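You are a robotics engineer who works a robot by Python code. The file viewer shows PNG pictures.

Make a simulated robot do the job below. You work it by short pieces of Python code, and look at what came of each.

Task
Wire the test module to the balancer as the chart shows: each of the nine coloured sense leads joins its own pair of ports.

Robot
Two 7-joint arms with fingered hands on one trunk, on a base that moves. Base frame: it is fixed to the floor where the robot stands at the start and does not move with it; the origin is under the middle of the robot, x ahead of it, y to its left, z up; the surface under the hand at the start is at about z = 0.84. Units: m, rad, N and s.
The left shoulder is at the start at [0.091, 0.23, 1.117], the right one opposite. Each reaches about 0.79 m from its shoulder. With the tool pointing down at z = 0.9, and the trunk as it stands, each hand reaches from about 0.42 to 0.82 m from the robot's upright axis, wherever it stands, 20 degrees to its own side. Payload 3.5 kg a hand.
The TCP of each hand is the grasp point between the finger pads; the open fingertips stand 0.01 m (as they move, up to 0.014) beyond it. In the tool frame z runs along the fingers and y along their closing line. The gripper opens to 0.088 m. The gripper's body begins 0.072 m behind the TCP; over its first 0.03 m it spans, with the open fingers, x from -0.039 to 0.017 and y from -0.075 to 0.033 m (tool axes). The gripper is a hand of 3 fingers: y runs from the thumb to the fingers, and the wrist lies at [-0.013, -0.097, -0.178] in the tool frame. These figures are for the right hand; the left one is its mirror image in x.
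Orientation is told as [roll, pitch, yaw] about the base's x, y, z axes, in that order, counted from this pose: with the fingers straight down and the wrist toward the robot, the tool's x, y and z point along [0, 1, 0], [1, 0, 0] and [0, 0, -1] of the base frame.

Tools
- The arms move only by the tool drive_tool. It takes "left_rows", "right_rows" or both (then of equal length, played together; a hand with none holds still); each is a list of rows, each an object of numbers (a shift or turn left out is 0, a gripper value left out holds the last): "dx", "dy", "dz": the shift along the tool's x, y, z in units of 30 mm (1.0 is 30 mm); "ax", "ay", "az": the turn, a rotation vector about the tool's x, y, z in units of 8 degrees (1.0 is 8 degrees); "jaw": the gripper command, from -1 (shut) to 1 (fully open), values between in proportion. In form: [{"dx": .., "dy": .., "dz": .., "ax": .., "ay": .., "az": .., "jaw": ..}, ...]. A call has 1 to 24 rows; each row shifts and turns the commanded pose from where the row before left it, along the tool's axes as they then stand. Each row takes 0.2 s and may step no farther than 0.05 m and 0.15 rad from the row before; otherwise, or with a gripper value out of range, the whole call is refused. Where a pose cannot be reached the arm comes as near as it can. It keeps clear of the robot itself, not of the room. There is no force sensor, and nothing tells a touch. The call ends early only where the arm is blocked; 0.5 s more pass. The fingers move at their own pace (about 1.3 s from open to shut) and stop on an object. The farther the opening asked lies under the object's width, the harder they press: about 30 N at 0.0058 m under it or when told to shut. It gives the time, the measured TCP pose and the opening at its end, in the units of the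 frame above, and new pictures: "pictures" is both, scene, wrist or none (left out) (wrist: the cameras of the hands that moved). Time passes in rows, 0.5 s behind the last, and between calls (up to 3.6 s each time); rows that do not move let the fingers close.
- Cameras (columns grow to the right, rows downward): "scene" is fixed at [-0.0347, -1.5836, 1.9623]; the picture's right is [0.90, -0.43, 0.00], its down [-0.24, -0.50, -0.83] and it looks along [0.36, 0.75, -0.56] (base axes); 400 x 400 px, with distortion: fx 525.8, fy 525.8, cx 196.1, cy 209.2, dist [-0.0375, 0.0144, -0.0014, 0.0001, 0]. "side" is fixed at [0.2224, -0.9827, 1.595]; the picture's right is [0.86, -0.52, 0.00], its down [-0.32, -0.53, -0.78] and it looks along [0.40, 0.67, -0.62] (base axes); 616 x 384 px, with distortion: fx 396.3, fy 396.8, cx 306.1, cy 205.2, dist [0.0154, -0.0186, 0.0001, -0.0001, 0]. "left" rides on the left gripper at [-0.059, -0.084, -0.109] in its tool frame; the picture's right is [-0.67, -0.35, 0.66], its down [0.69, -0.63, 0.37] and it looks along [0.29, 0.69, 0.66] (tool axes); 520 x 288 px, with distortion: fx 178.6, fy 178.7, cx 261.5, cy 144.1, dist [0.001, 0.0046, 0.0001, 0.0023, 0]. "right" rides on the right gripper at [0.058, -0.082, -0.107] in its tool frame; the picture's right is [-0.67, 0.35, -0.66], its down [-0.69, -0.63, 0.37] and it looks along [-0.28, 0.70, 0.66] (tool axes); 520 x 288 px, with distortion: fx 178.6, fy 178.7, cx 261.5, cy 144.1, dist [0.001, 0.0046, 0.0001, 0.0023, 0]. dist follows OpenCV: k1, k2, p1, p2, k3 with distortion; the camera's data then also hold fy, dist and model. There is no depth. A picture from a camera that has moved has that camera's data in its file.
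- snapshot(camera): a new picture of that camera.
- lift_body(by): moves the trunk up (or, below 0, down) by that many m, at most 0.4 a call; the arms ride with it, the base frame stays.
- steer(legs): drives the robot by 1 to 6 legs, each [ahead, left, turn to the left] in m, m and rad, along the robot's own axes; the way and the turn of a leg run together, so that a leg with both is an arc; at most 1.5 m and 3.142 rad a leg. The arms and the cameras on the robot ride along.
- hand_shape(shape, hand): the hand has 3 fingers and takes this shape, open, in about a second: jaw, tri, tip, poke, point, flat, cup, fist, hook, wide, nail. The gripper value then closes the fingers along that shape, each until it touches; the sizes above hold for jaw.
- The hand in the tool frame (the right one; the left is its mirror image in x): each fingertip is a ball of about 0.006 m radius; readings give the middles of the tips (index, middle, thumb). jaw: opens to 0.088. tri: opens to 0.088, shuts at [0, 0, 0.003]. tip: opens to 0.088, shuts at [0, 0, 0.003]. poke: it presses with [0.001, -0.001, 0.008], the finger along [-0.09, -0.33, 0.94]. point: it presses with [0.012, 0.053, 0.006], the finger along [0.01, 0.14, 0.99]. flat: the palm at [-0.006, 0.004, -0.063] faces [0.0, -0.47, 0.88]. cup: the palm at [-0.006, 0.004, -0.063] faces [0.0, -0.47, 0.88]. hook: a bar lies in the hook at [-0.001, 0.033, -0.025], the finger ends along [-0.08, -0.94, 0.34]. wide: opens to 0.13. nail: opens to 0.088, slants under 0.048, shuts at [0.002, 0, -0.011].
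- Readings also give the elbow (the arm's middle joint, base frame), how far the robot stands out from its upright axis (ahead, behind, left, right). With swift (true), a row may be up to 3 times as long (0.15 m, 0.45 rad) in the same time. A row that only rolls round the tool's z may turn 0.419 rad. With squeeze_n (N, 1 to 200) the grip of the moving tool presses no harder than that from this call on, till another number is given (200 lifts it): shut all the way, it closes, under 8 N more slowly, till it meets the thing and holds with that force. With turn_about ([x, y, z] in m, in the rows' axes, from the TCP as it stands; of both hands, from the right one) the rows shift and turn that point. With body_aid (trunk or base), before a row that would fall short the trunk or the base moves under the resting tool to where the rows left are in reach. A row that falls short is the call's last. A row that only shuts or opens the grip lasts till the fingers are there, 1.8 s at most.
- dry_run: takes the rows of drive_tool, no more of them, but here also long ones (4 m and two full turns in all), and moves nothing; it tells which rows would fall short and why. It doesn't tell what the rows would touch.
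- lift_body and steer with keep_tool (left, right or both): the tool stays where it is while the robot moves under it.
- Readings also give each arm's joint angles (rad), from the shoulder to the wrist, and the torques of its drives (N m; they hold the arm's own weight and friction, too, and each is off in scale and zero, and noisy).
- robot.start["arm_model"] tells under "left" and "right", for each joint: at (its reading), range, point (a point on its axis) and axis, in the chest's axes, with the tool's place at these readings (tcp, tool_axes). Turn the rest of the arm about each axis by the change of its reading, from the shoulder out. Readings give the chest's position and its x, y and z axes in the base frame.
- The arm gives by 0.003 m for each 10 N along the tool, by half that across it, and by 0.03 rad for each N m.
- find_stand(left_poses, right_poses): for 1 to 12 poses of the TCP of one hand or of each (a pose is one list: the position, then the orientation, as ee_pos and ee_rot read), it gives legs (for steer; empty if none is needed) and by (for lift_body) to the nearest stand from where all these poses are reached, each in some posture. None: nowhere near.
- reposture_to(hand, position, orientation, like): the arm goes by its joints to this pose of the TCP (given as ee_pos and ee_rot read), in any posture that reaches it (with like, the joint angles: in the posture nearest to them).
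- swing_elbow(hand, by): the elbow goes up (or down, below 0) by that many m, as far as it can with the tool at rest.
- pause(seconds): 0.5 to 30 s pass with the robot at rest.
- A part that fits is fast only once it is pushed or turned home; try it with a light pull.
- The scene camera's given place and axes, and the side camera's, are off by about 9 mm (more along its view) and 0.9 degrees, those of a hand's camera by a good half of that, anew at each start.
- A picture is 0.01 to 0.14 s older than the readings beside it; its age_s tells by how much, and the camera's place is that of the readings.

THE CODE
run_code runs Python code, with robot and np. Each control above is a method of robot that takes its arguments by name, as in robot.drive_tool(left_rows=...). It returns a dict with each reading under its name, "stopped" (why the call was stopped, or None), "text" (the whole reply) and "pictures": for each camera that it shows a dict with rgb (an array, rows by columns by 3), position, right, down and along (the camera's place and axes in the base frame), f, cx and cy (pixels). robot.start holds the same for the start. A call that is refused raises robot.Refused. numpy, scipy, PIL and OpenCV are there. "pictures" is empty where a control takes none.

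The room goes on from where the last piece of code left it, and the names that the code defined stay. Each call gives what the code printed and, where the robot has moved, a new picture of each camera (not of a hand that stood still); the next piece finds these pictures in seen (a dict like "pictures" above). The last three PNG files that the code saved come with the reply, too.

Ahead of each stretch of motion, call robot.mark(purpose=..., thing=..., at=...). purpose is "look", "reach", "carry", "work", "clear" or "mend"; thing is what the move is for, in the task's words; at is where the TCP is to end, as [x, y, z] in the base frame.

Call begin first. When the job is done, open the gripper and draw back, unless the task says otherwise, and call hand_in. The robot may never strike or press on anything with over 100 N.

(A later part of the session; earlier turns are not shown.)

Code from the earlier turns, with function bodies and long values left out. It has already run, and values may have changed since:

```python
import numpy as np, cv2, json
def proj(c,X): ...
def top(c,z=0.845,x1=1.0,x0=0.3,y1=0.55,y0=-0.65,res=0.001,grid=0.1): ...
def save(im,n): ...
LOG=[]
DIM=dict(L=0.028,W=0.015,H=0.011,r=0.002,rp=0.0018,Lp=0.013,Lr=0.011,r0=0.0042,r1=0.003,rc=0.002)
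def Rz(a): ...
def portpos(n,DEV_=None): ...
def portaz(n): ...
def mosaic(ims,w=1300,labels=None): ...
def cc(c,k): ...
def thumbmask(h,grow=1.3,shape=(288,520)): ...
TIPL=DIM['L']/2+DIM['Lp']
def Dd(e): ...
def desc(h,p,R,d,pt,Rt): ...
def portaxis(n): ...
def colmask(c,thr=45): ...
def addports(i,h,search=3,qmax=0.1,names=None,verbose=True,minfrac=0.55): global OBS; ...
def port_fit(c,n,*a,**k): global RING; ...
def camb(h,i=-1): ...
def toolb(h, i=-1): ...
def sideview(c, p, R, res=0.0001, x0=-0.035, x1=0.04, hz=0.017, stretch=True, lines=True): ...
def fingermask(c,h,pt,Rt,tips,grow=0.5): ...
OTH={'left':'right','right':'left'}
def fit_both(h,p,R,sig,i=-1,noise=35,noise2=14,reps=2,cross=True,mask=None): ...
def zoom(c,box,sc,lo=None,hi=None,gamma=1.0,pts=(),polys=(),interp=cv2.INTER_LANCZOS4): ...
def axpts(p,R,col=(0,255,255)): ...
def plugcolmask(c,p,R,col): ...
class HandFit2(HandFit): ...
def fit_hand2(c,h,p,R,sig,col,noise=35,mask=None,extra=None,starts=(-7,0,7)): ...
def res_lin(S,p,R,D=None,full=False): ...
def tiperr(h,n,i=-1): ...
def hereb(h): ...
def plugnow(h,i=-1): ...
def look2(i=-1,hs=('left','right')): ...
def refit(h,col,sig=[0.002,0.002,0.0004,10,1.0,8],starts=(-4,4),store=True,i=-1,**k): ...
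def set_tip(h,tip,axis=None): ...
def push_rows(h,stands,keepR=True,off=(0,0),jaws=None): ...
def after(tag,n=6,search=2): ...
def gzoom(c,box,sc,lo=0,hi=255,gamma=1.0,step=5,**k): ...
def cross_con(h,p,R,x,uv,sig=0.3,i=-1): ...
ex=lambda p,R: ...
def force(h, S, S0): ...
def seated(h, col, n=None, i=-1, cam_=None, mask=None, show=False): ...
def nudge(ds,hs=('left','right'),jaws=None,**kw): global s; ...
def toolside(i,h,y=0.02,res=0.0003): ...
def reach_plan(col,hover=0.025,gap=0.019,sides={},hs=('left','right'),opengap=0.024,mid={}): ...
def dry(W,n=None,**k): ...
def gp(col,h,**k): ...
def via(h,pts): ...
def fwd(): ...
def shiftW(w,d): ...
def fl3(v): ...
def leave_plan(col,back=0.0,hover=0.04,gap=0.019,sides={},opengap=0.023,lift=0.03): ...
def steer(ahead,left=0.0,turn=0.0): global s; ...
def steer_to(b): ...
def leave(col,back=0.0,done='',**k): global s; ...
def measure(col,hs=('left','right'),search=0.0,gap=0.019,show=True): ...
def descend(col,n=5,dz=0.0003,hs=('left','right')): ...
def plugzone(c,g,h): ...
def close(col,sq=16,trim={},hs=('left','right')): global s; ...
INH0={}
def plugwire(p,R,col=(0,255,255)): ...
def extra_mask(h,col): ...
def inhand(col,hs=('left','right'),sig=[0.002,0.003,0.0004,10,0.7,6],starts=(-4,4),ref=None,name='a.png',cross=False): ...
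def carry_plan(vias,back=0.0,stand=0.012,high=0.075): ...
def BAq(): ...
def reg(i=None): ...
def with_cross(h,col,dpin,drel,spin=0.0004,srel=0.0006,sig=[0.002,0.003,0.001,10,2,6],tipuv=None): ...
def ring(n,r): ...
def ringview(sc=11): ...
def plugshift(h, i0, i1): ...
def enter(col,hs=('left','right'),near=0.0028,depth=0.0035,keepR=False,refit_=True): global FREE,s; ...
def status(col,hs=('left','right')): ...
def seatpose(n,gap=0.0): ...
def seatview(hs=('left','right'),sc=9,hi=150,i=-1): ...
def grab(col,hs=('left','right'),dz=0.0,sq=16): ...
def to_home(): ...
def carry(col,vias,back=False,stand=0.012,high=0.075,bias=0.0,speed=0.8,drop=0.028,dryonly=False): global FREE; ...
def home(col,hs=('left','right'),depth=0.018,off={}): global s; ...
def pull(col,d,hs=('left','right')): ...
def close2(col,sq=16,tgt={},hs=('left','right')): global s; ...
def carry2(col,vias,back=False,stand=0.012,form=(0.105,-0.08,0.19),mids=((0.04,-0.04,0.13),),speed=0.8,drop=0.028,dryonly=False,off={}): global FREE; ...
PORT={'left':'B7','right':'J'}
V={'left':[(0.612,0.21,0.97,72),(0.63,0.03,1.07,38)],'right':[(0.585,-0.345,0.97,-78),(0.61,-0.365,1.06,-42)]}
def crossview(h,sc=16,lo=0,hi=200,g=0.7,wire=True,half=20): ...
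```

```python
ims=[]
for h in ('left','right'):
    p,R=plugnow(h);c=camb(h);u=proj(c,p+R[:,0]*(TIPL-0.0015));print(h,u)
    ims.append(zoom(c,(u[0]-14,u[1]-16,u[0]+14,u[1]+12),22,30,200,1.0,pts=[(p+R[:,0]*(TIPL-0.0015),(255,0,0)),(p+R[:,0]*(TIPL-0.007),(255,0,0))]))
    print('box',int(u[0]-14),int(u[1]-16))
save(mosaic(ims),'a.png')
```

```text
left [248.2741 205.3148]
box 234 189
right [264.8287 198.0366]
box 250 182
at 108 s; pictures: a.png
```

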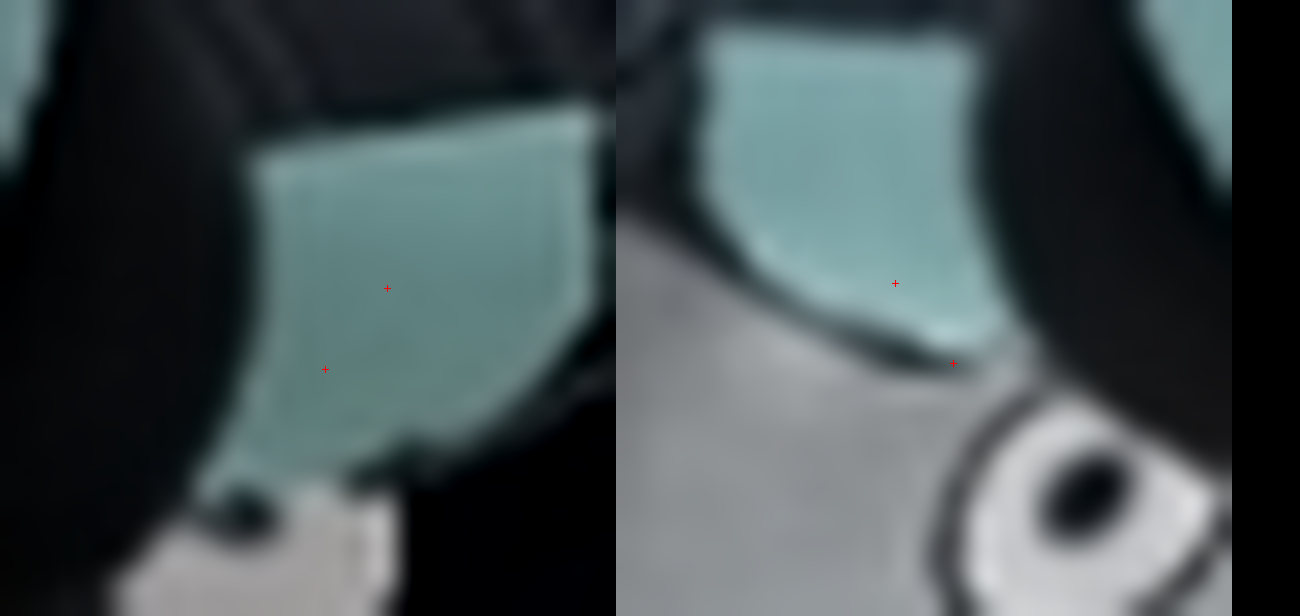

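```python
print([(i,L['tag']) for i,L in enumerate(LOG)])
ims=[];lab=[]
for i,L in enumerate(LOG):
    if L['tag'] in('pre_yellow','near_yellow','pre_black','pre_red','hover_purple','shut_purple','fwd_purple','pre_purple') and 'right' in L['pics']:
        c=L['pics']['right'];ims.append(zoom(c,(248,184,278,212),10,20,220,0.9));lab.append('%d %s %.4f'%(i,L['tag'],L['s']['right_fingertips'][2][1]))
save(mosaic(ims,labels=lab),'a.png')
```

```text
[(0, 'start'), (1, 'stand'), (2, 'hover_red'), (3, 'near_red'), (4, 'down_red'), (5, 'shut_red'), (6, 'pre_red'), (7, 'pre2_red'), (8, 'in4_red'), (9, 'back_red'), (10, 're_red'), (11, 'in4b_red'), (12, 'home_red'), (13, 'home2_red'), (14, 'pull_red'), (15, 'pull2_red'), (16, 'hover_black'), (17, 'down_black'), (18, 'shut_black'), (19, 'lift_black'), (20, 'reset_black'), (21, 'down2_black'), (22, 'shut_black'), (23, 'fwd_black'), (24, 'pre_black'), (25, 'near_black'), (26, 'in_black'), (27, 'home_black'), (28, 'firm_black'), (29, 'regrip_black'), (30, 'home2_black'), (31, 'pull_black'), (32, 'hover_yellow'), (33, 'down_yellow'), (34, 'shut_yellow'), (35, 'fwd_yellow'), (36, 'pre_yellow'), (37, 'near_yellow'), (38, 'in_yellow'), (39, 'home_yellow'), (40, 'pull_yellow'), (41, 'hover_purple'), (42, 'down_purple'), (43, 'shut_purple'), (44, 'reopen_purple'), (45, 'shut_purple'), (46, 'fwd_purple'), (47, 'pre_purple')]
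at 108 s; pictures: a.png
```

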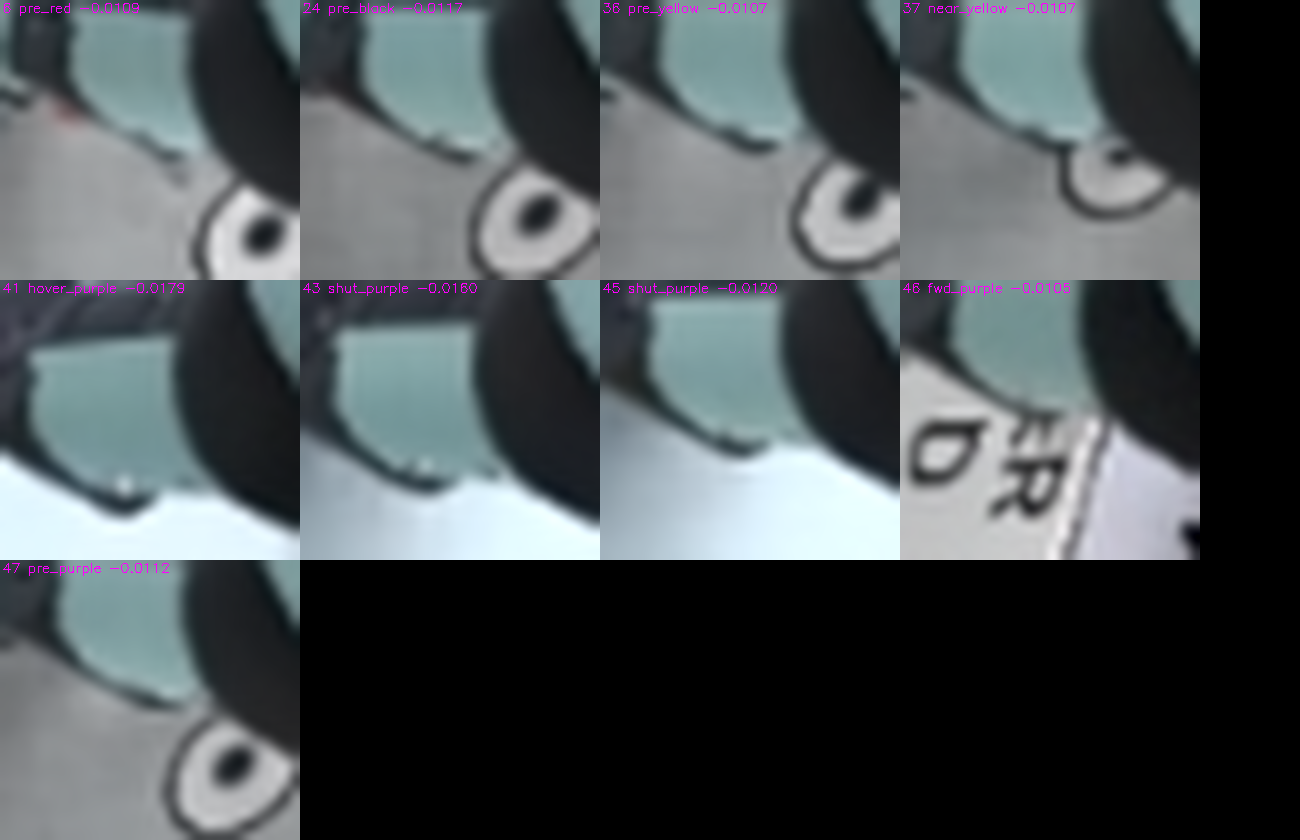

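```python
def crossview(h,sc=16,lo=0,hi=200,g=0.7,wire=True,half=20,i=-1):
    p,R=plugnow(h,i);c=camb(OTH[h],i);u=proj(c,p+R[:,0]*0.008);box=(u[0]-half,u[1]-half,u[0]+half,u[1]+half)
    L,W_,H=DIM['L']/2,DIM['W']/2,0.005
    P=lambda *a:p+R@np.array(a)
    polys=[([P(-L,y,z),P(L,y,z)],(0,255,255)) for y in(-W_,W_) for z in(-H,H)]+[([P(L,-W_,-H),P(L,W_,-H),P(L,W_,H),P(L,-W_,H),P(L,-W_,-H)],(0,255,255)),([P(L,0,0),P(TIPL,0,0)],(255,0,0)),([P(-L,0,0),P(-L-0.012,0,0)],(255,0,0)),(ring(PORT[h],0.0082),(255,0,255))]
    return zoom(c,box,sc,lo,hi,g,polys=polys if wire else [])
save(mosaic([crossview(h,wire=w,g=1.0,hi=230,i=46) for h in('left','right') for w in(False,True)]),'a.png')
print(LOG[46]['s']['right_fingertips'],LOG[46]['s']['left_fingertips'])
ims=[]
for i in (45,46,47):
    p,R=plugnow('right',i);ims.append(zoom(camb('right',i),(232,155,276,207),10,0,190,0.75,pts=axpts(p,R),polys=plugwire(p,R)))
for i in (45,46,47):
    ims.append(zoom(camb('right',i),(232,155,276,207),10,0,190,0.75))
save(mosaic(ims,w=1320),'b.png')
```

```text
[[0.0057, 0.009, 0.0038], [-0.0089, 0.0085, 0.0028], [0.0011, -0.0105, 0.0015]] [[-0.0035, 0.0086, 0.0028], [0.0089, 0.0098, 0.0032], [0.0003, -0.0106, 0.0018]]
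at 108 s; pictures: a.png, b.png
```

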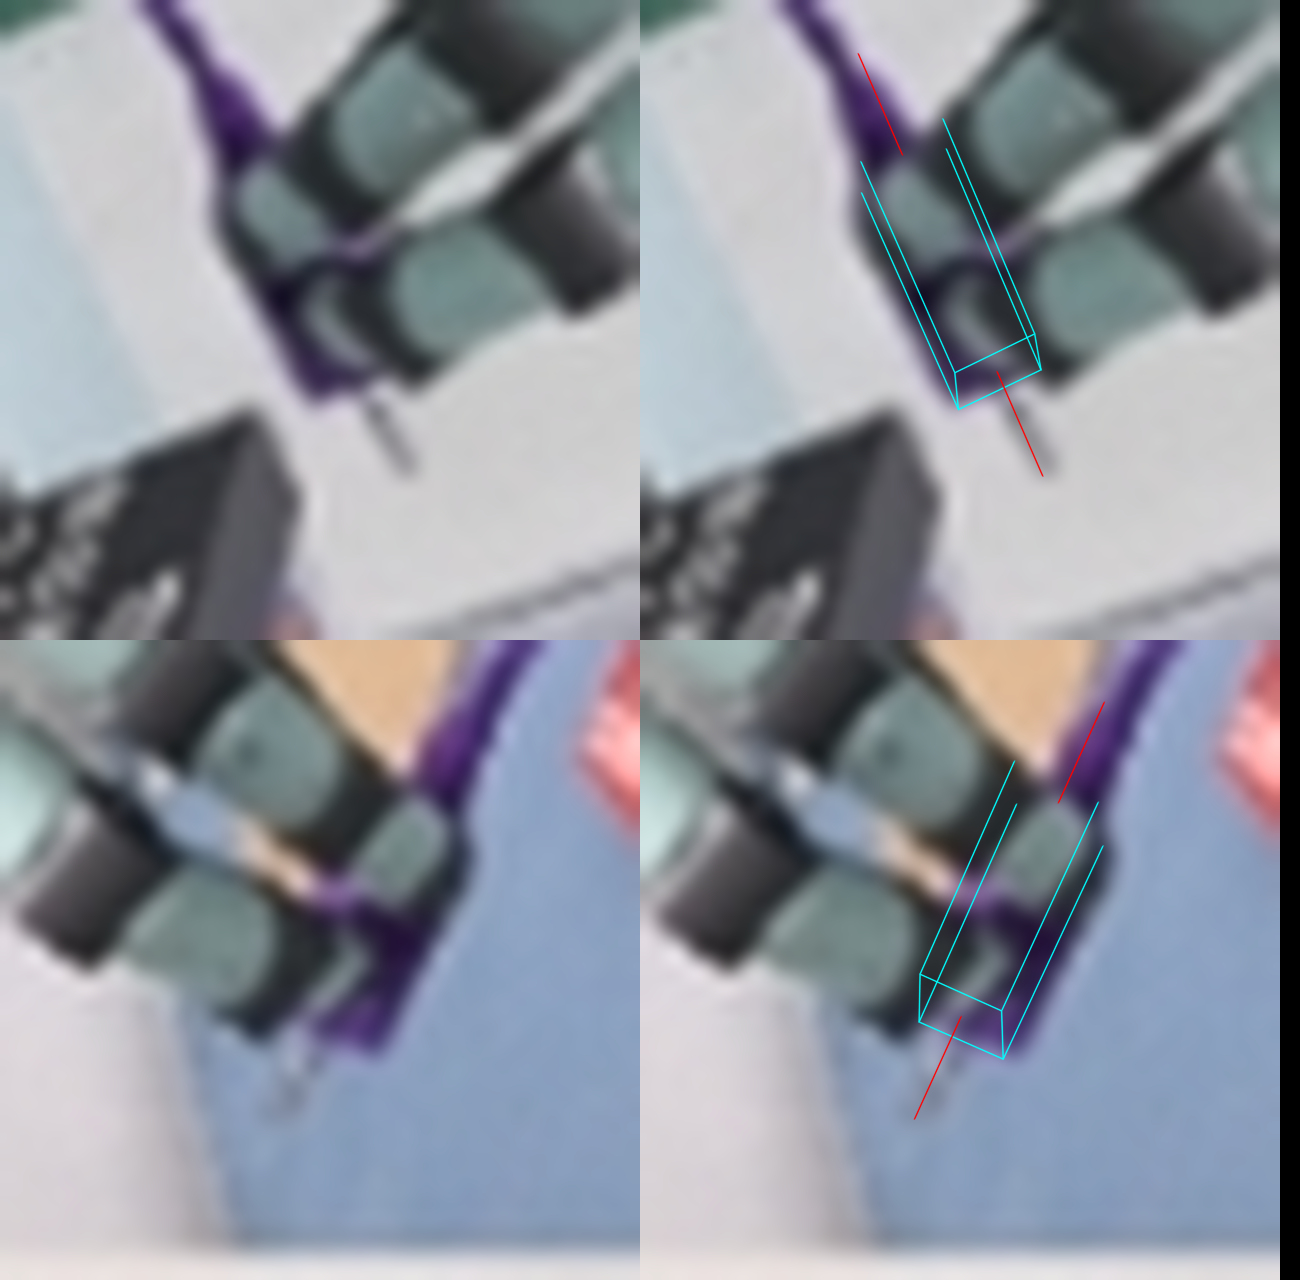

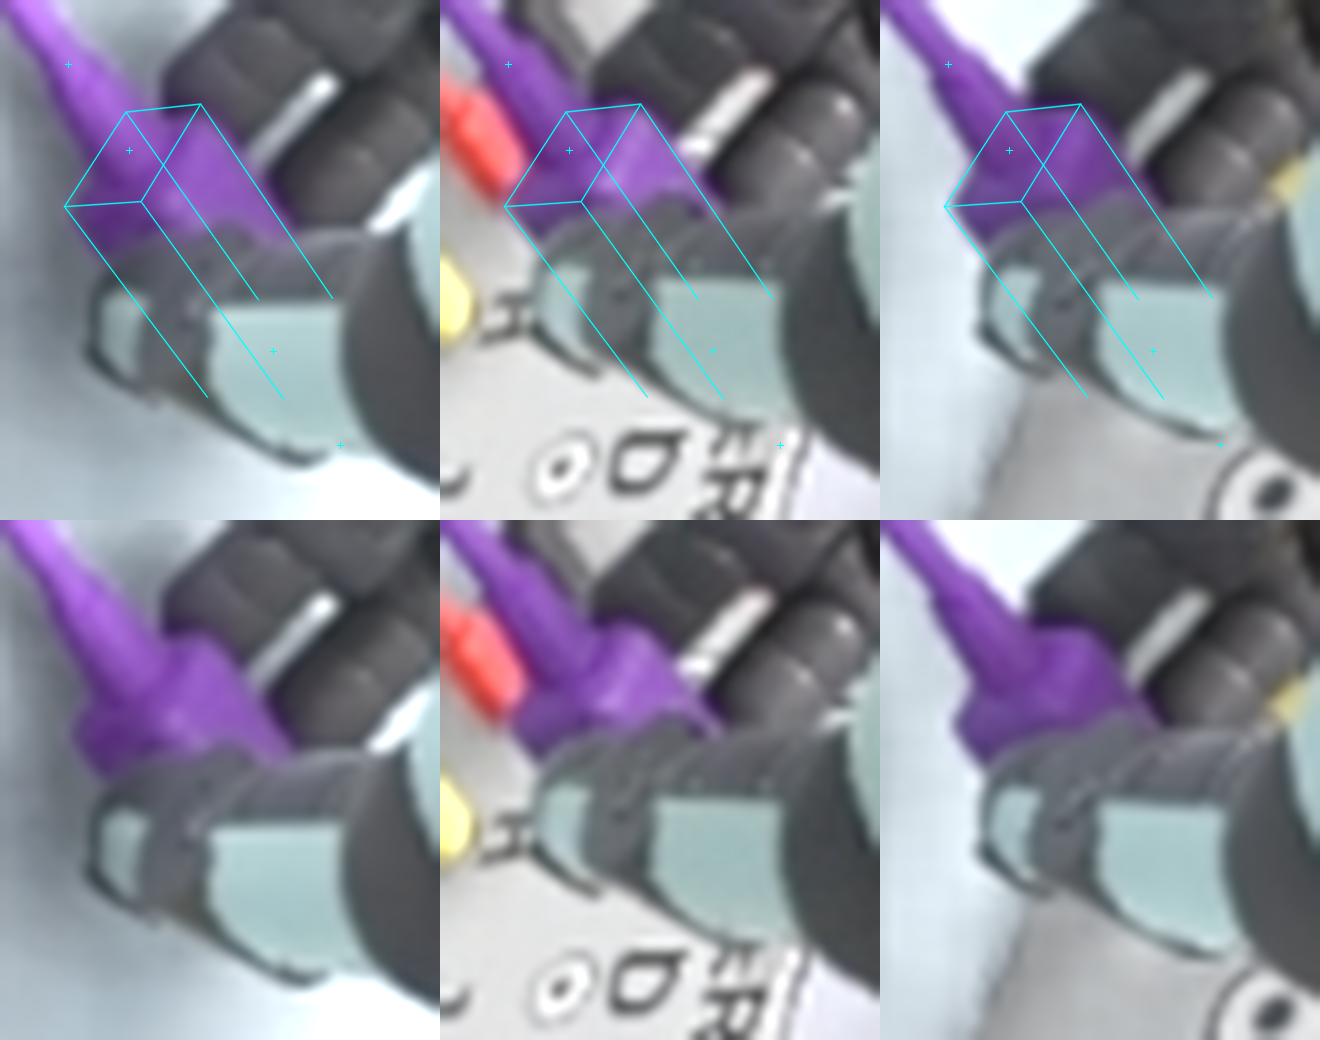

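```python
ims=[];h='right'
for i,col,n in [(38,'yellow','H'),(26,'black','F'),(11,'red','G')]:
    pt,Rt=toolb(h,i);pc,Rc=INH0[h];p0=pt+Rt@pc;R0_=Rt@Rc
    c=camb(h,i)
    # constrained: pin on port axis at the mouth
    def ex(p,R):
        a=R[:,0];t=((portpos(n)-p)@portaxis(n))/(a@portaxis(n));e=Rz(portaz(n)).T@(p+a*t-portpos(n));return e[1:]/0.0005
    for e_ in(None,ex):
        p,R,d=fit_hand2(c,h,p0,R0_,[0.003,0.003,0.0015,10,2,6],col,starts=(-3,3),extra=e_,mask=thumbmask(h)|extra_mask(h,col));desc(h,p,R,d,pt,Rt)
        print(i,col,'tip err',(Rz(portaz(n)).T@(p+R[:,0]*TIPL-portpos(n))*1000).round(1),'tip uv',proj(c,p+R[:,0]*(TIPL-0.0015)).round(1),LOG[i]['s']['right_fingertips'])
    ims.append(zoom(c,(232,155,276,207),10,0,190,0.75,pts=axpts(p,R),polys=plugwire(p,R)))
for i in(35,23,6):
    ims.append(zoom(camb('right',i),(232,155,276,207),10,0,190,0.75))
save(mosaic(ims,w=1320),'b.png')
```

```text
right x [ 1.07  1.48  0.6   3.14 -0.08  2.36  0.08] tipsd [0.97 1.38 1.3 ] rms 4.0 in tool [-4.5 -1.2  6.3] [-0.965  0.046  0.258] tip [-31.    0.1  13.4]
38 yellow tip err [2.9 0.6 0.2] tip uv [267.7 196.1] [[0.0049, 0.0083, 0.0042], [-0.01, 0.0089, 0.0034], [-0.0001, -0.0107, 0.0035]]
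right x [ 1.13  1.32  0.55  3.23 -0.03  1.54  0.12] tipsd [0.82 0.47 0.46] rms 4.0 in tool [-4.6 -1.4  6.3] [-0.965  0.032  0.259] tip [-31.   -0.5  13.4]
38 yellow tip err [3.  0.1 0.1] tip uv [267.5 196.6] [[0.0049, 0.0083, 0.0042], [-0.01, 0.0089, 0.0034], [-0.0001, -0.0107, 0.0035]]
right x [ 0.06  1.71  0.43  1.76  0.28 -3.97 -0.09] tipsd [1.09 1.54 1.5 ] rms 2.5 in tool [-3.5 -1.   6.2] [-0.963 -0.064  0.262] tip [-29.9  -2.7  13.4]
26 black tip err [ 3.   0.3 -2.3] tip uv [266.1 197.7] [[0.0041, 0.0099, 0.0025], [-0.01, 0.0098, 0.0018], [-0.0004, -0.0109, 0.0015]]
right x [-1.21  0.9   2.04  2.08 -0.72 -2.76 -0.11] tipsd [0.78 0.48 0.47] rms 2.7 in tool [-2.7 -1.7  4.3] [-0.968 -0.043  0.246] tip [-29.3  -2.9  11. ]
26 black tip err [ 1.8 -0.1 -0.3] tip uv [267.2 197. ] [[0.0041, 0.0099, 0.0025], [-0.01, 0.0098, 0.0018], [-0.0004, -0.0109, 0.0015]]
right x [  2.19   0.7    1.21  10.61   2.56 -10.82  -0.02] tipsd [0.97 1.52 1.35] rms 3.9 in tool [-5.8 -1.9  6. ] [-0.934 -0.179  0.308] tip [-31.4  -6.9  14.4]
11 red tip err [ 3.4 -1.5  2.2] tip uv [265.2 202.2] [[0.0057, 0.0072, 0.0016], [-0.0104, 0.0072, 0.0024], [-0.0008, -0.0116, 0.0023]]
right x [  3.11   1.73  -0.07  10.84   3.71 -10.56   0.03] tipsd [0.69 0.5  0.5 ] rms 3.9 in tool [-6.3 -1.   7.5] [-0.929 -0.174  0.327] tip [-31.8  -5.7  16.4]
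11 red tip err [ 4.4 -0.1  0.6] tip uv [264.4 201.8] [[0.0057, 0.0072, 0.0016], [-0.0104, 0.0072, 0.0024], [-0.0008, -0.0116, 0.0023]]
at 108 s; pictures: b.png
```

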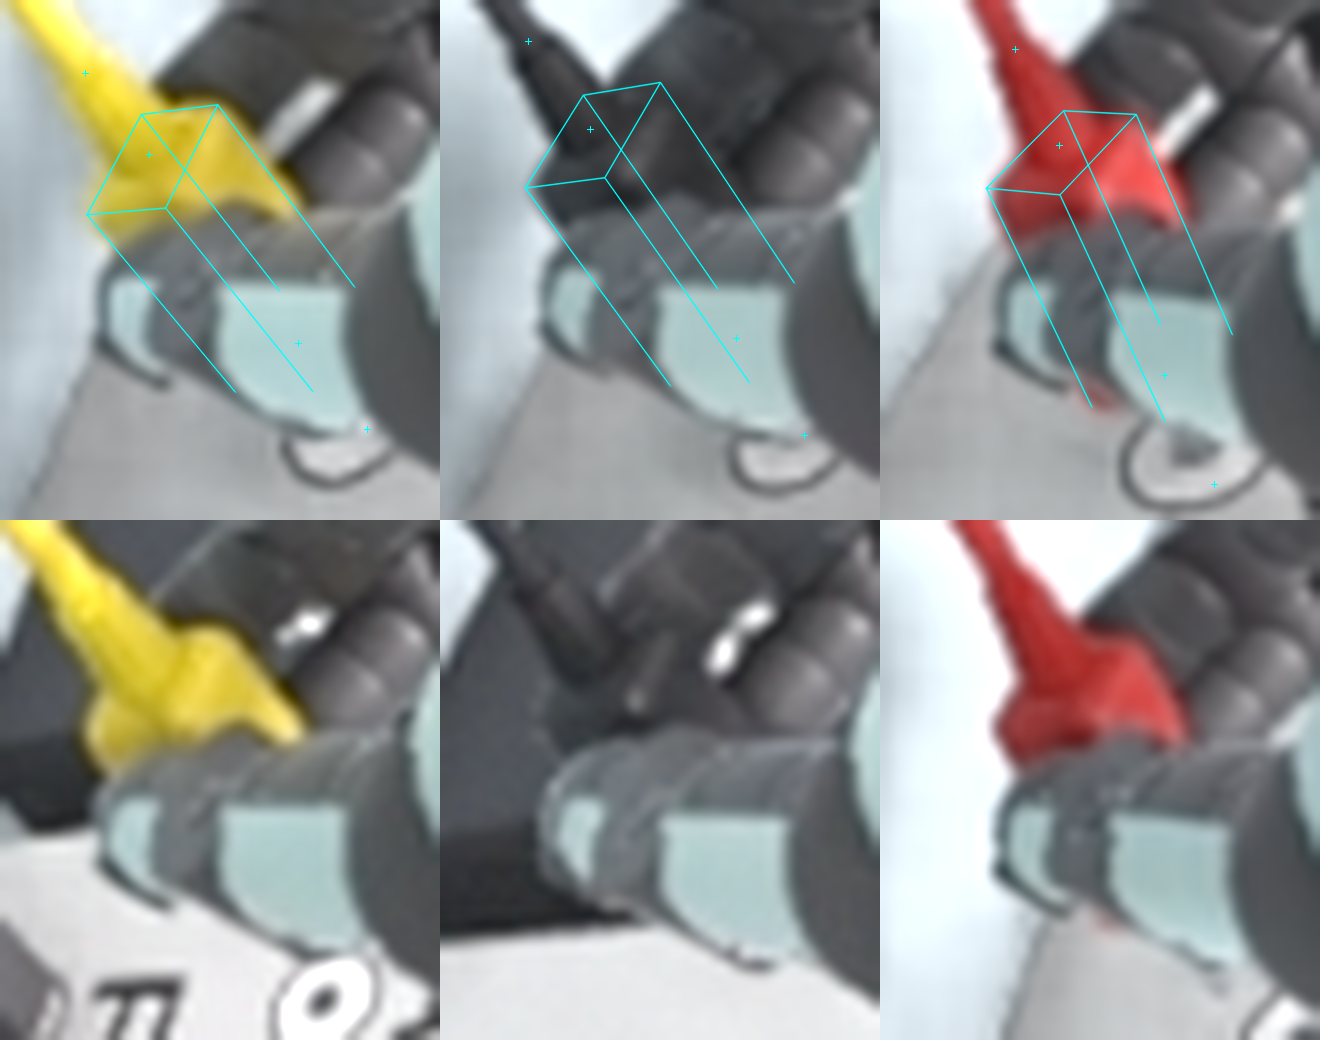

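```python
with_cross('left','purple',0.1,-0.2)
with_cross('right','purple',-1.2,-0.6,spin=0.0005,tipuv=np.array([264.8,197.2]),sig=[0.002,0.003,0.002,10,2,6])
enter('purple')
```

```text
left x [ 0.2  -0.04 -0.05 -2.06 -0.29  0.19 -0.14] tipsd [0.52 0.85 0.42] rms 3.0 in tool [ 4.8 -1.8  6.3] [0.966 0.016 0.258] tip [31.3 -1.3 13.4]
left B7 tip along/left/up mm [-8.13  0.93  0.62] axis yaw/pitch deg [-1.2  0. ]
right x [ 0.49  0.73 -0.68  1.18  0.57  1.04 -0.15] tipsd [0.43 0.63 0.42] rms 3.4 in tool [-3.6 -1.5  8.5] [-0.963 -0.008  0.271] tip [-30.   -1.7  15.9]
right J tip along/left/up mm [-10.42  -0.14  -0.98] axis yaw/pitch deg [-1.  -0.6]
left B7 tip along/left/up mm [-8.13  0.93  0.62] axis yaw/pitch deg [-1.2  0. ]
right J tip along/left/up mm [-10.42  -0.14  -0.98] axis yaw/pitch deg [-1.  -0.6]
48 near_purple left fused [ 0.8439 -0.0737  0.893 ] err mm [-0.8 -2.3 -0.1] mrad [ 0.  2. -3.]
48 near_purple right fused [ 0.828  -0.3038  0.8897] err mm [-0.9  0.4  0.3] mrad [-2.  4.  1.]
ports seen [('l', 'B6'), ('l', 'D'), ('r', 'B7'), ('r', 'B8'), ('r', 'D'), ('r', 'E')]
left B7 tip along/left/up mm [-3.24 -1.61 -0.27] axis yaw/pitch deg [-0.1 -0.1]
right J tip along/left/up mm [-2.85  0.43 -0.27] axis yaw/pitch deg [-0.  -0.2]
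left x [-0.02 -0.06 -0.    0.02  0.   -0.15 -0.15] tipsd [0.39 0.69 0.24] rms 2.9 in tool [ 4.8 -1.7  6.3] [0.966 0.018 0.258] tip [31.3 -1.2 13.4]
right x [ 0.19 -0.03  0.01  0.97  0.02 -0.13 -0.08] tipsd [0.4  0.74 0.24] rms 3.0 in tool [-3.8 -1.5  8.5] [-0.963 -0.01   0.271] tip [-30.2  -1.8  15.9]
left B7 tip along/left/up mm [-3.25 -1.67 -0.25] axis yaw/pitch deg [-0.2 -0.1]
right J tip along/left/up mm [-2.75  0.38 -0.27] axis yaw/pitch deg [-0.1 -0.2]
49 in_purple left fused [ 0.8493 -0.0722  0.892 ] err mm [-1.7 -0.5 -1.2] mrad [ 1. -2. -1.]
49 in_purple right fused [ 0.8349 -0.3039  0.8896] err mm [-0.3  0.9  0.1] mrad [ 0. -0.  1.]
ports seen [('l', 'B6'), ('l', 'E'), ('r', 'B8'), ('r', 'E')]
left B7 tip along/left/up mm [ 2.21 -0.34 -0.8 ] axis yaw/pitch deg [-0.2 -0. ]
right J tip along/left/up mm [2.77 0.79 0.47] axis yaw/pitch deg [ 0.  -0.2]
left force [ 1.1 -0.3 -0.5] [[-0.0041, 0.0088, 0.0016], [0.01, 0.0103, 0.0028], [0.0001, -0.0117, 0.0013]]
right force [ 1.2 -0.4 -0. ] [[0.0052, 0.0084, 0.0031], [-0.0097, 0.0094, 0.0036], [0.002, -0.0107, 0.0016]]
at 111 s; pictures: scene, right, left, side, a.png
```

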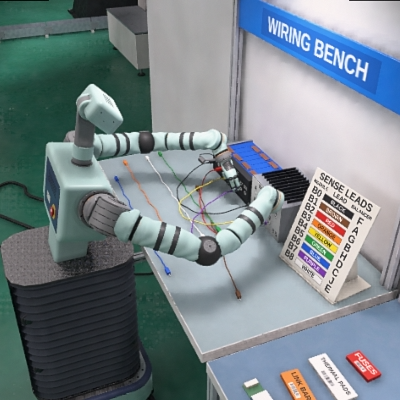

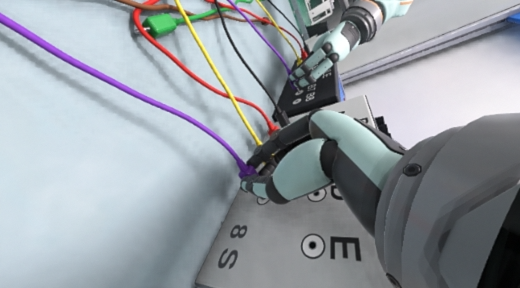

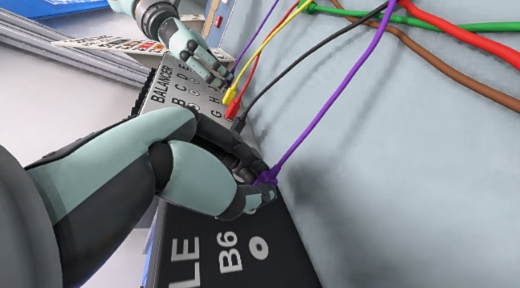

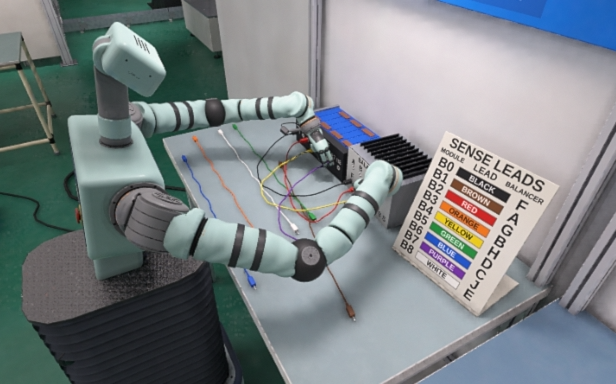

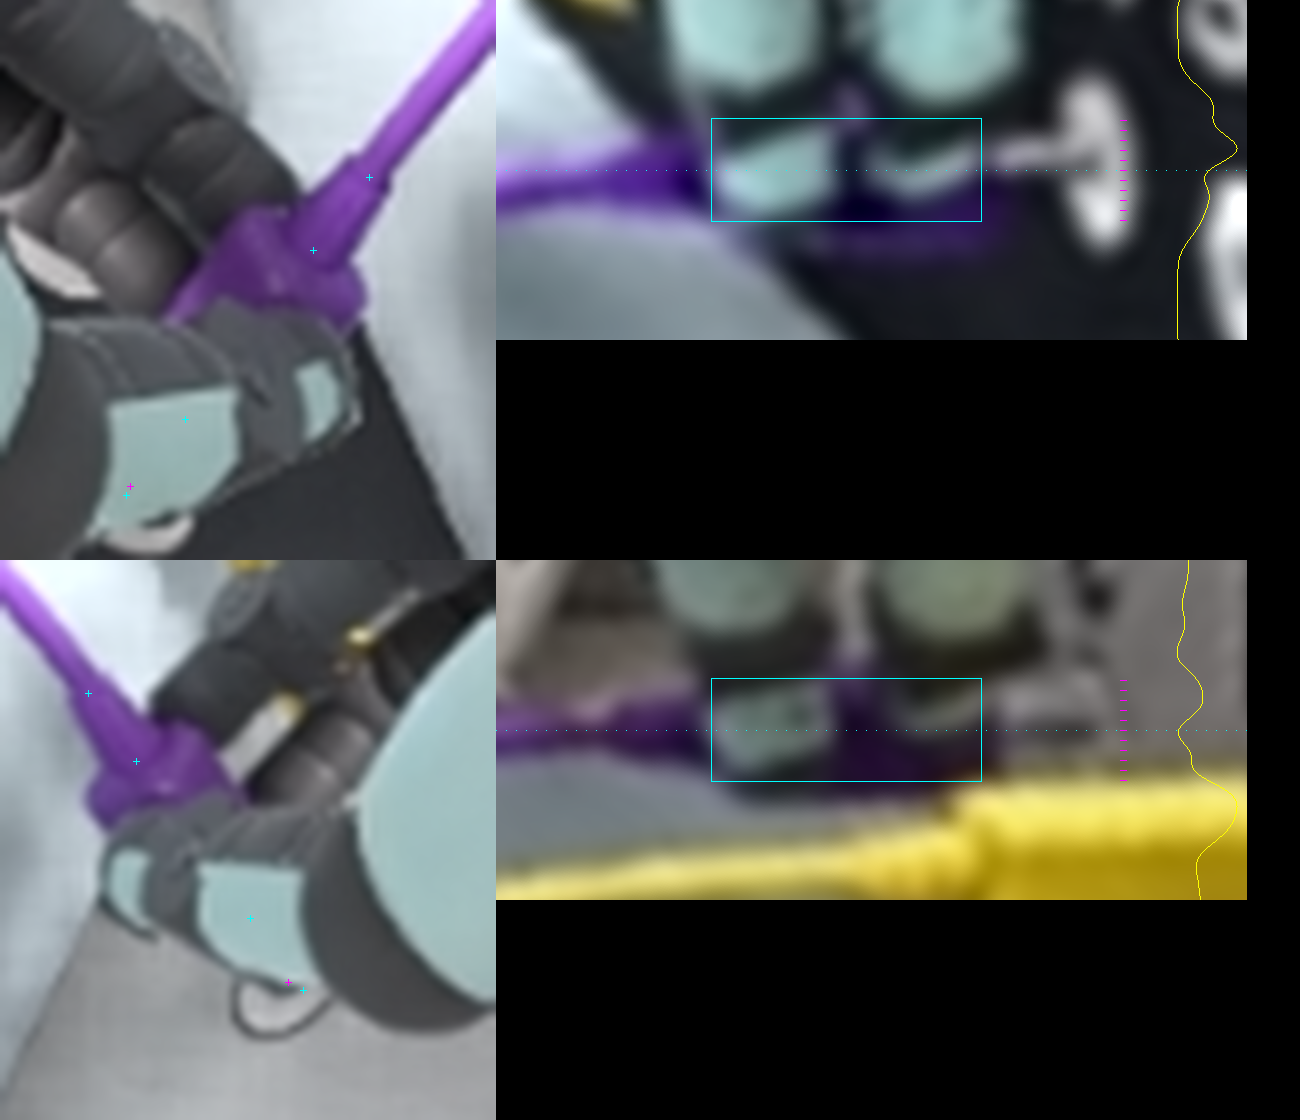

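```python
r=home('purple')
```

```text
50 home_purple left fused [ 0.8595 -0.0728  0.8954] err mm [-6.  -0.4  2.8] mrad [ 1.  2. -6.]
50 home_purple right fused [ 0.8438 -0.3044  0.891 ] err mm [-5.8  1.9  1.9] mrad [0. 1. 3.]
ports seen [('l', 'B6'), ('l', 'B'), ('r', 'B8'), ('r', 'E')]
left B7 tip along/left/up mm [12.15 -0.07  2.03] axis yaw/pitch deg [-0.4 -0.2]
right J tip along/left/up mm [11.83  0.78  1.18] axis yaw/pitch deg [ 0.2 -0.3]
left force [14.7  0.6  0.4] [[-0.0054, 0.0082, 0.0027], [0.0101, 0.0091, 0.0033], [-0.0016, -0.0101, 0.0021]]
B7 gap mm 3.26 [-0.4  0.3  3.8  1.9  2.6] roll -6 rms 3.6
right force [18.1 -2.2  0.8] [[0.0057, 0.0092, 0.003], [-0.008, 0.0092, 0.0029], [0.0044, -0.0098, 0.002]]
J gap mm 3.45 [  0.5   0.4 -18.    2.8  -2.4] roll -10 rms 4.2
at 112 s; pictures: scene, right, left, side, a.png
```

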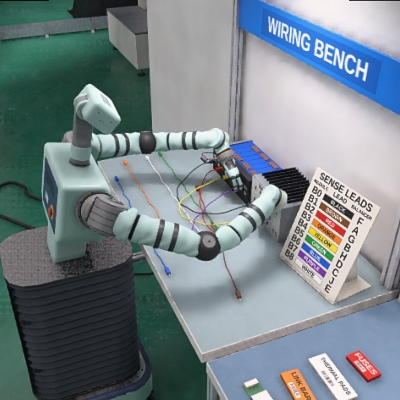

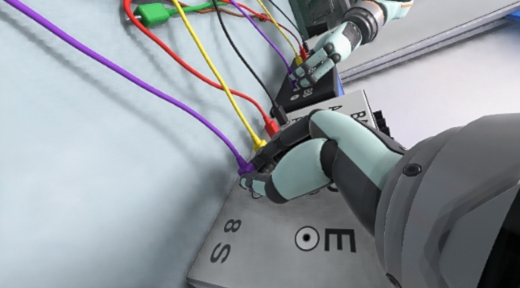

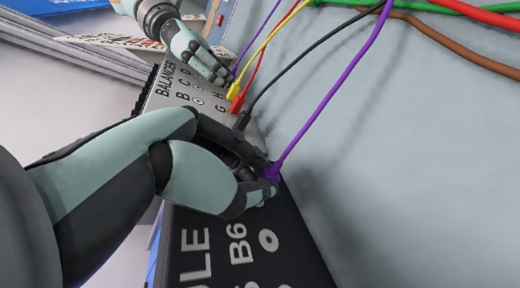

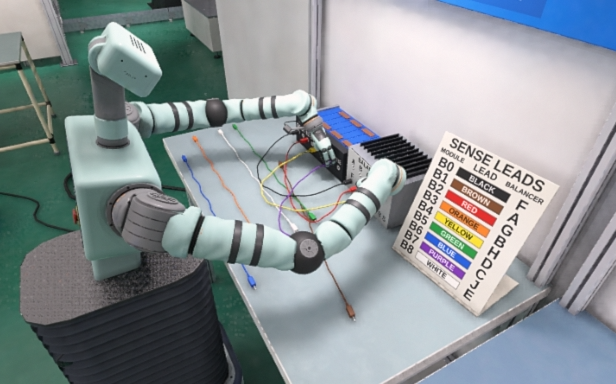

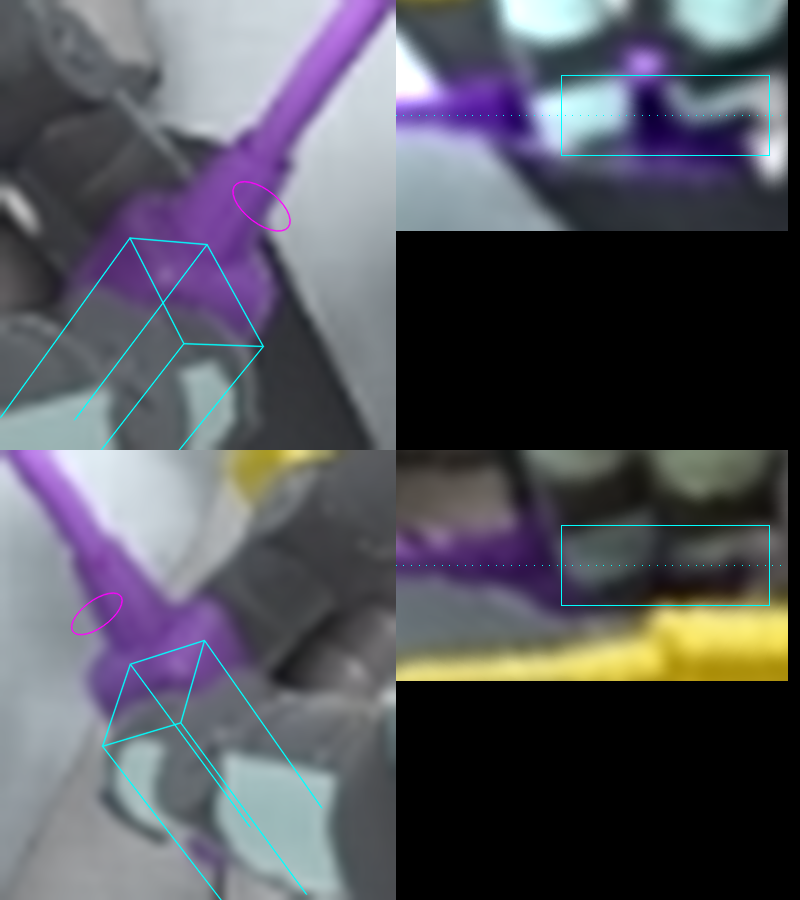

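```python
nudge({'left':[0.0022,0.0018],'right':[0.0022,0.0018]});after('home2_purple');r=status('purple');save(seatview(('left','right'),hi=220),'a.png')
```

```text
51 home2_purple left fused [ 0.8641 -0.0725  0.8944] err mm [-5.4  0.2  1.8] mrad [ 2.  1. -6.]
51 home2_purple right fused [ 0.8489 -0.3054  0.8905] err mm [-4.6  1.4  1.4] mrad [1. 0. 4.]
ports seen [('l', 'B6'), ('l', 'B'), ('l', 'C'), ('r', 'B8'), ('r', 'E')]
left B7 tip along/left/up mm [16.27  0.22  1.53] axis yaw/pitch deg [-0.5 -0.1]
right J tip along/left/up mm [17.08  0.6   1.22] axis yaw/pitch deg [ 0.3 -0.2]
left force [14.6  0.5  0.5] [[-0.0054, 0.0082, 0.0027], [0.0101, 0.0091, 0.0033], [-0.0016, -0.0101, 0.0021]]
B7 gap mm 0.10 [-0.2  0.2 -5.3  1.5  1.9] roll -12 rms 3.1
right force [19.4 -0.9  0.8] [[0.0067, 0.009, 0.0028], [-0.008, 0.0092, 0.0029], [0.0048, -0.0104, 0.0021]]
J gap mm 0.20 [ 0.3  0.5 -4.3  2.9 -1.4] roll -14 rms 4.2
at 113 s; pictures: scene, right, left, side, a.png
```

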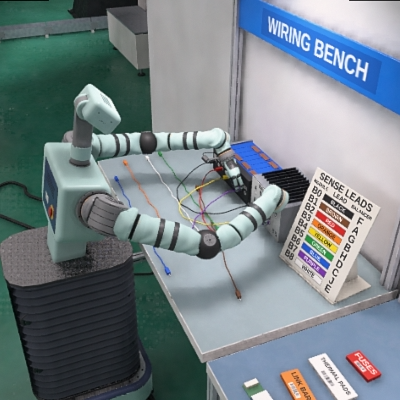

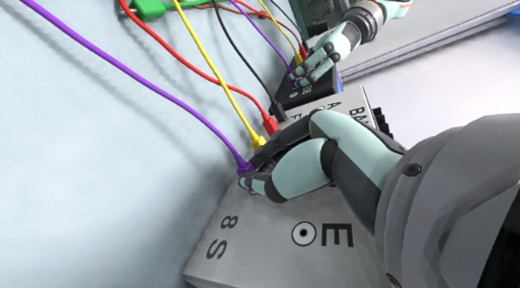

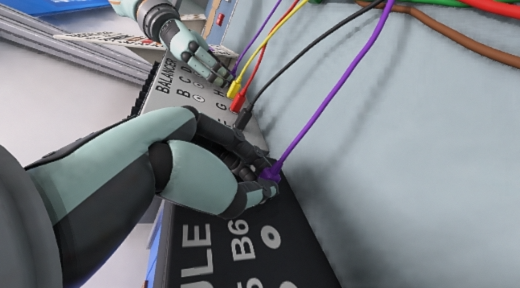

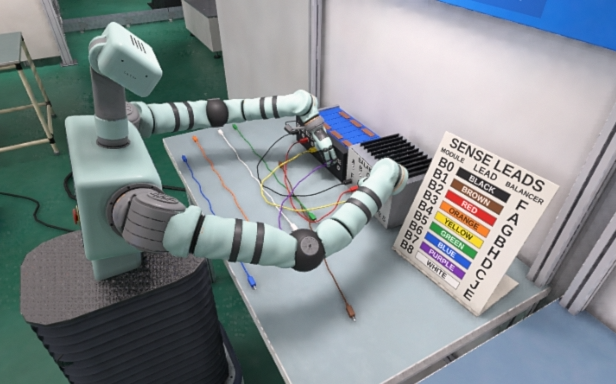

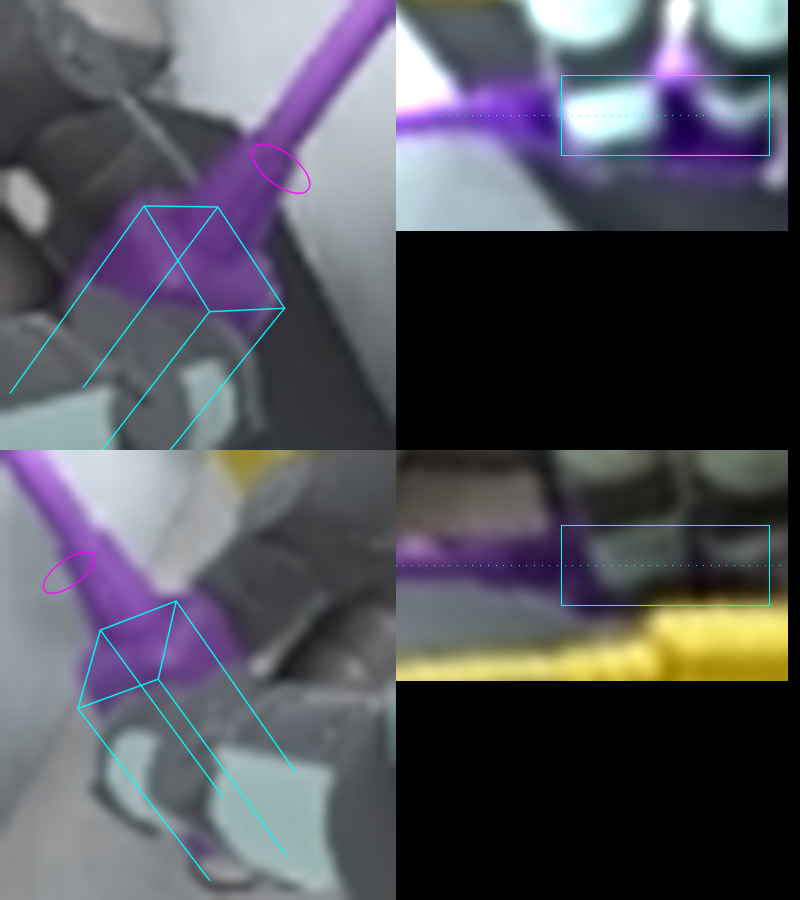

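```python
r=pull('purple',{'left':0.0085,'right':0.009})
```

```text
52 pull_purple left fused [ 0.8608 -0.0714  0.8934] err mm [-0.2  0.7  0.8] mrad [ 1.  1. -3.]
52 pull_purple right fused [ 0.8463 -0.3054  0.8891] err mm [1.7 0.5 0.1] mrad [ 0. -1.  1.]
ports seen [('l', 'B6'), ('l', 'C'), ('r', 'B8'), ('r', 'E')]
left B7 tip along/left/up mm [14.09  0.84  0.47] axis yaw/pitch deg [-0.3 -0.1]
right J tip along/left/up mm [14.77  0.18 -0.  ] axis yaw/pitch deg [ 0.  -0.2]
left force [ 2.6  0.2 -2.3] [[-0.0047, 0.0097, 0.0028], [0.0102, 0.0106, 0.0035], [-0.0005, -0.0102, 0.0019]]
B7 gap mm 0.39 [ 0.  -0.  -3.3  0.3  0.6] roll -15 rms 2.9
right force [ 0.8  0.7 -3.3] [[0.0041, 0.0098, 0.0028], [-0.008, 0.0092, 0.0029], [0.003, -0.0094, 0.0024]]
J gap mm 1.32 [ 0.2  0.3 12.5  1.5 -0.9] roll -2 rms 3.6
left lag mm 0.6
right lag mm 1.8
at 114 s; pictures: scene, side, a.png
```

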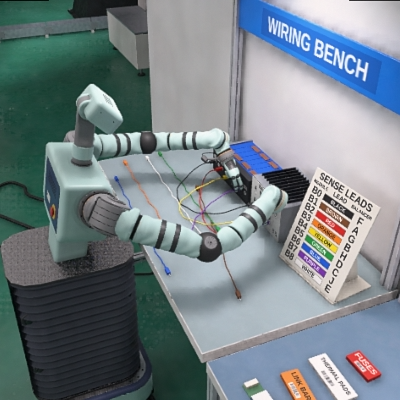

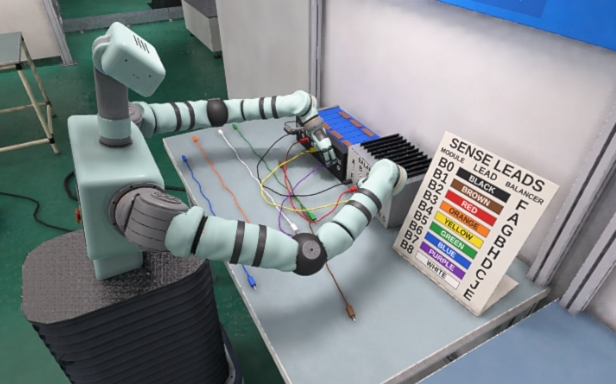

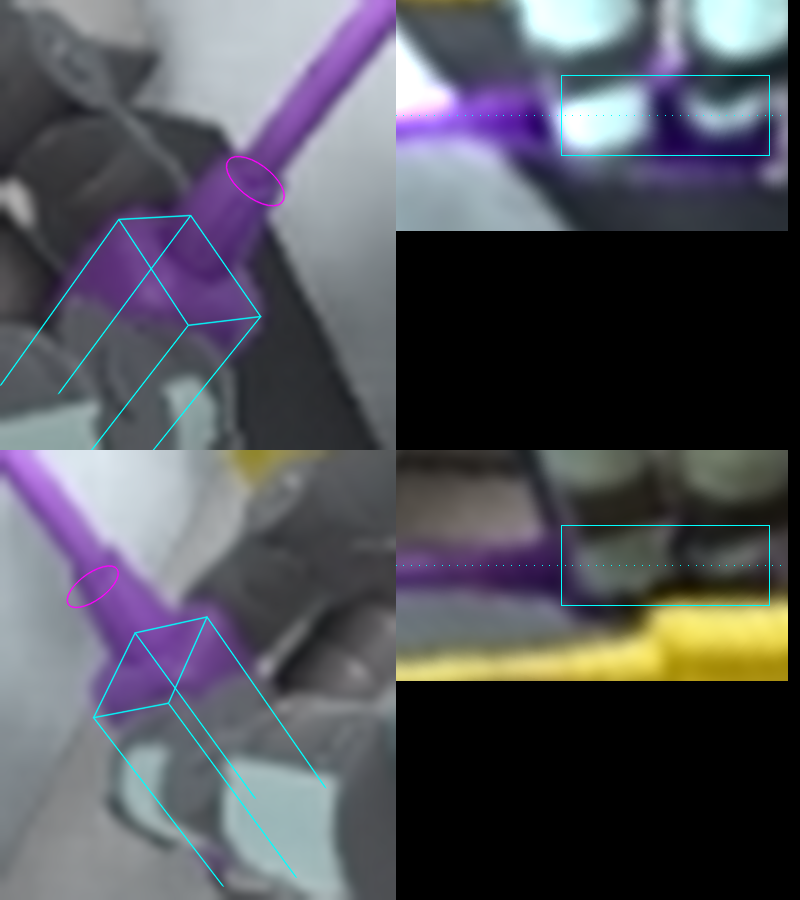

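```python
r=pull('purple',{'left':0.003,'right':0.0025})
```

```text
53 pull_purple left fused [ 0.8599 -0.0709  0.8924] err mm [ 1.9  1.1 -0.2] mrad [ 1. -0. -0.]
53 pull_purple right fused [ 0.8444 -0.3053  0.8886] err mm [ 2.3  0.3 -0.4] mrad [ 1. -2.  1.]
port residual left [('B6', [-0.0, -0.0]), ('C', [-0.5, -0.1]), ('E', [2.4, 0.2])]
ports seen [('l', 'B6'), ('l', 'C'), ('l', 'E'), ('r', 'B8'), ('r', 'E')]
left B7 tip along/left/up mm [12.98  1.42 -0.62] axis yaw/pitch deg [-0.1  0. ]
right J tip along/left/up mm [12.79  0.18 -0.46] axis yaw/pitch deg [ 0.1 -0.1]
left force [-4.2  0.1 -2.3] [[-0.0047, 0.0097, 0.0028], [0.0108, 0.0102, 0.0032], [0.0003, -0.01, 0.0019]]
B7 gap mm -0.17 [ 0.3 -0.2 -5.9 -0.8 -1.5] roll -21 rms 3.0
right force [-5.8 -0.  -2.5] [[0.0041, 0.0098, 0.0028], [-0.0125, 0.008, 0.0031], [0.002, -0.0102, 0.0022]]
J gap mm 1.71 [ 0.1  0.1  8.3  0.5 -0.4] roll 6 rms 3.4
left lag mm 2.5
right lag mm 2.3
at 114 s; pictures: scene, side, a.png
```

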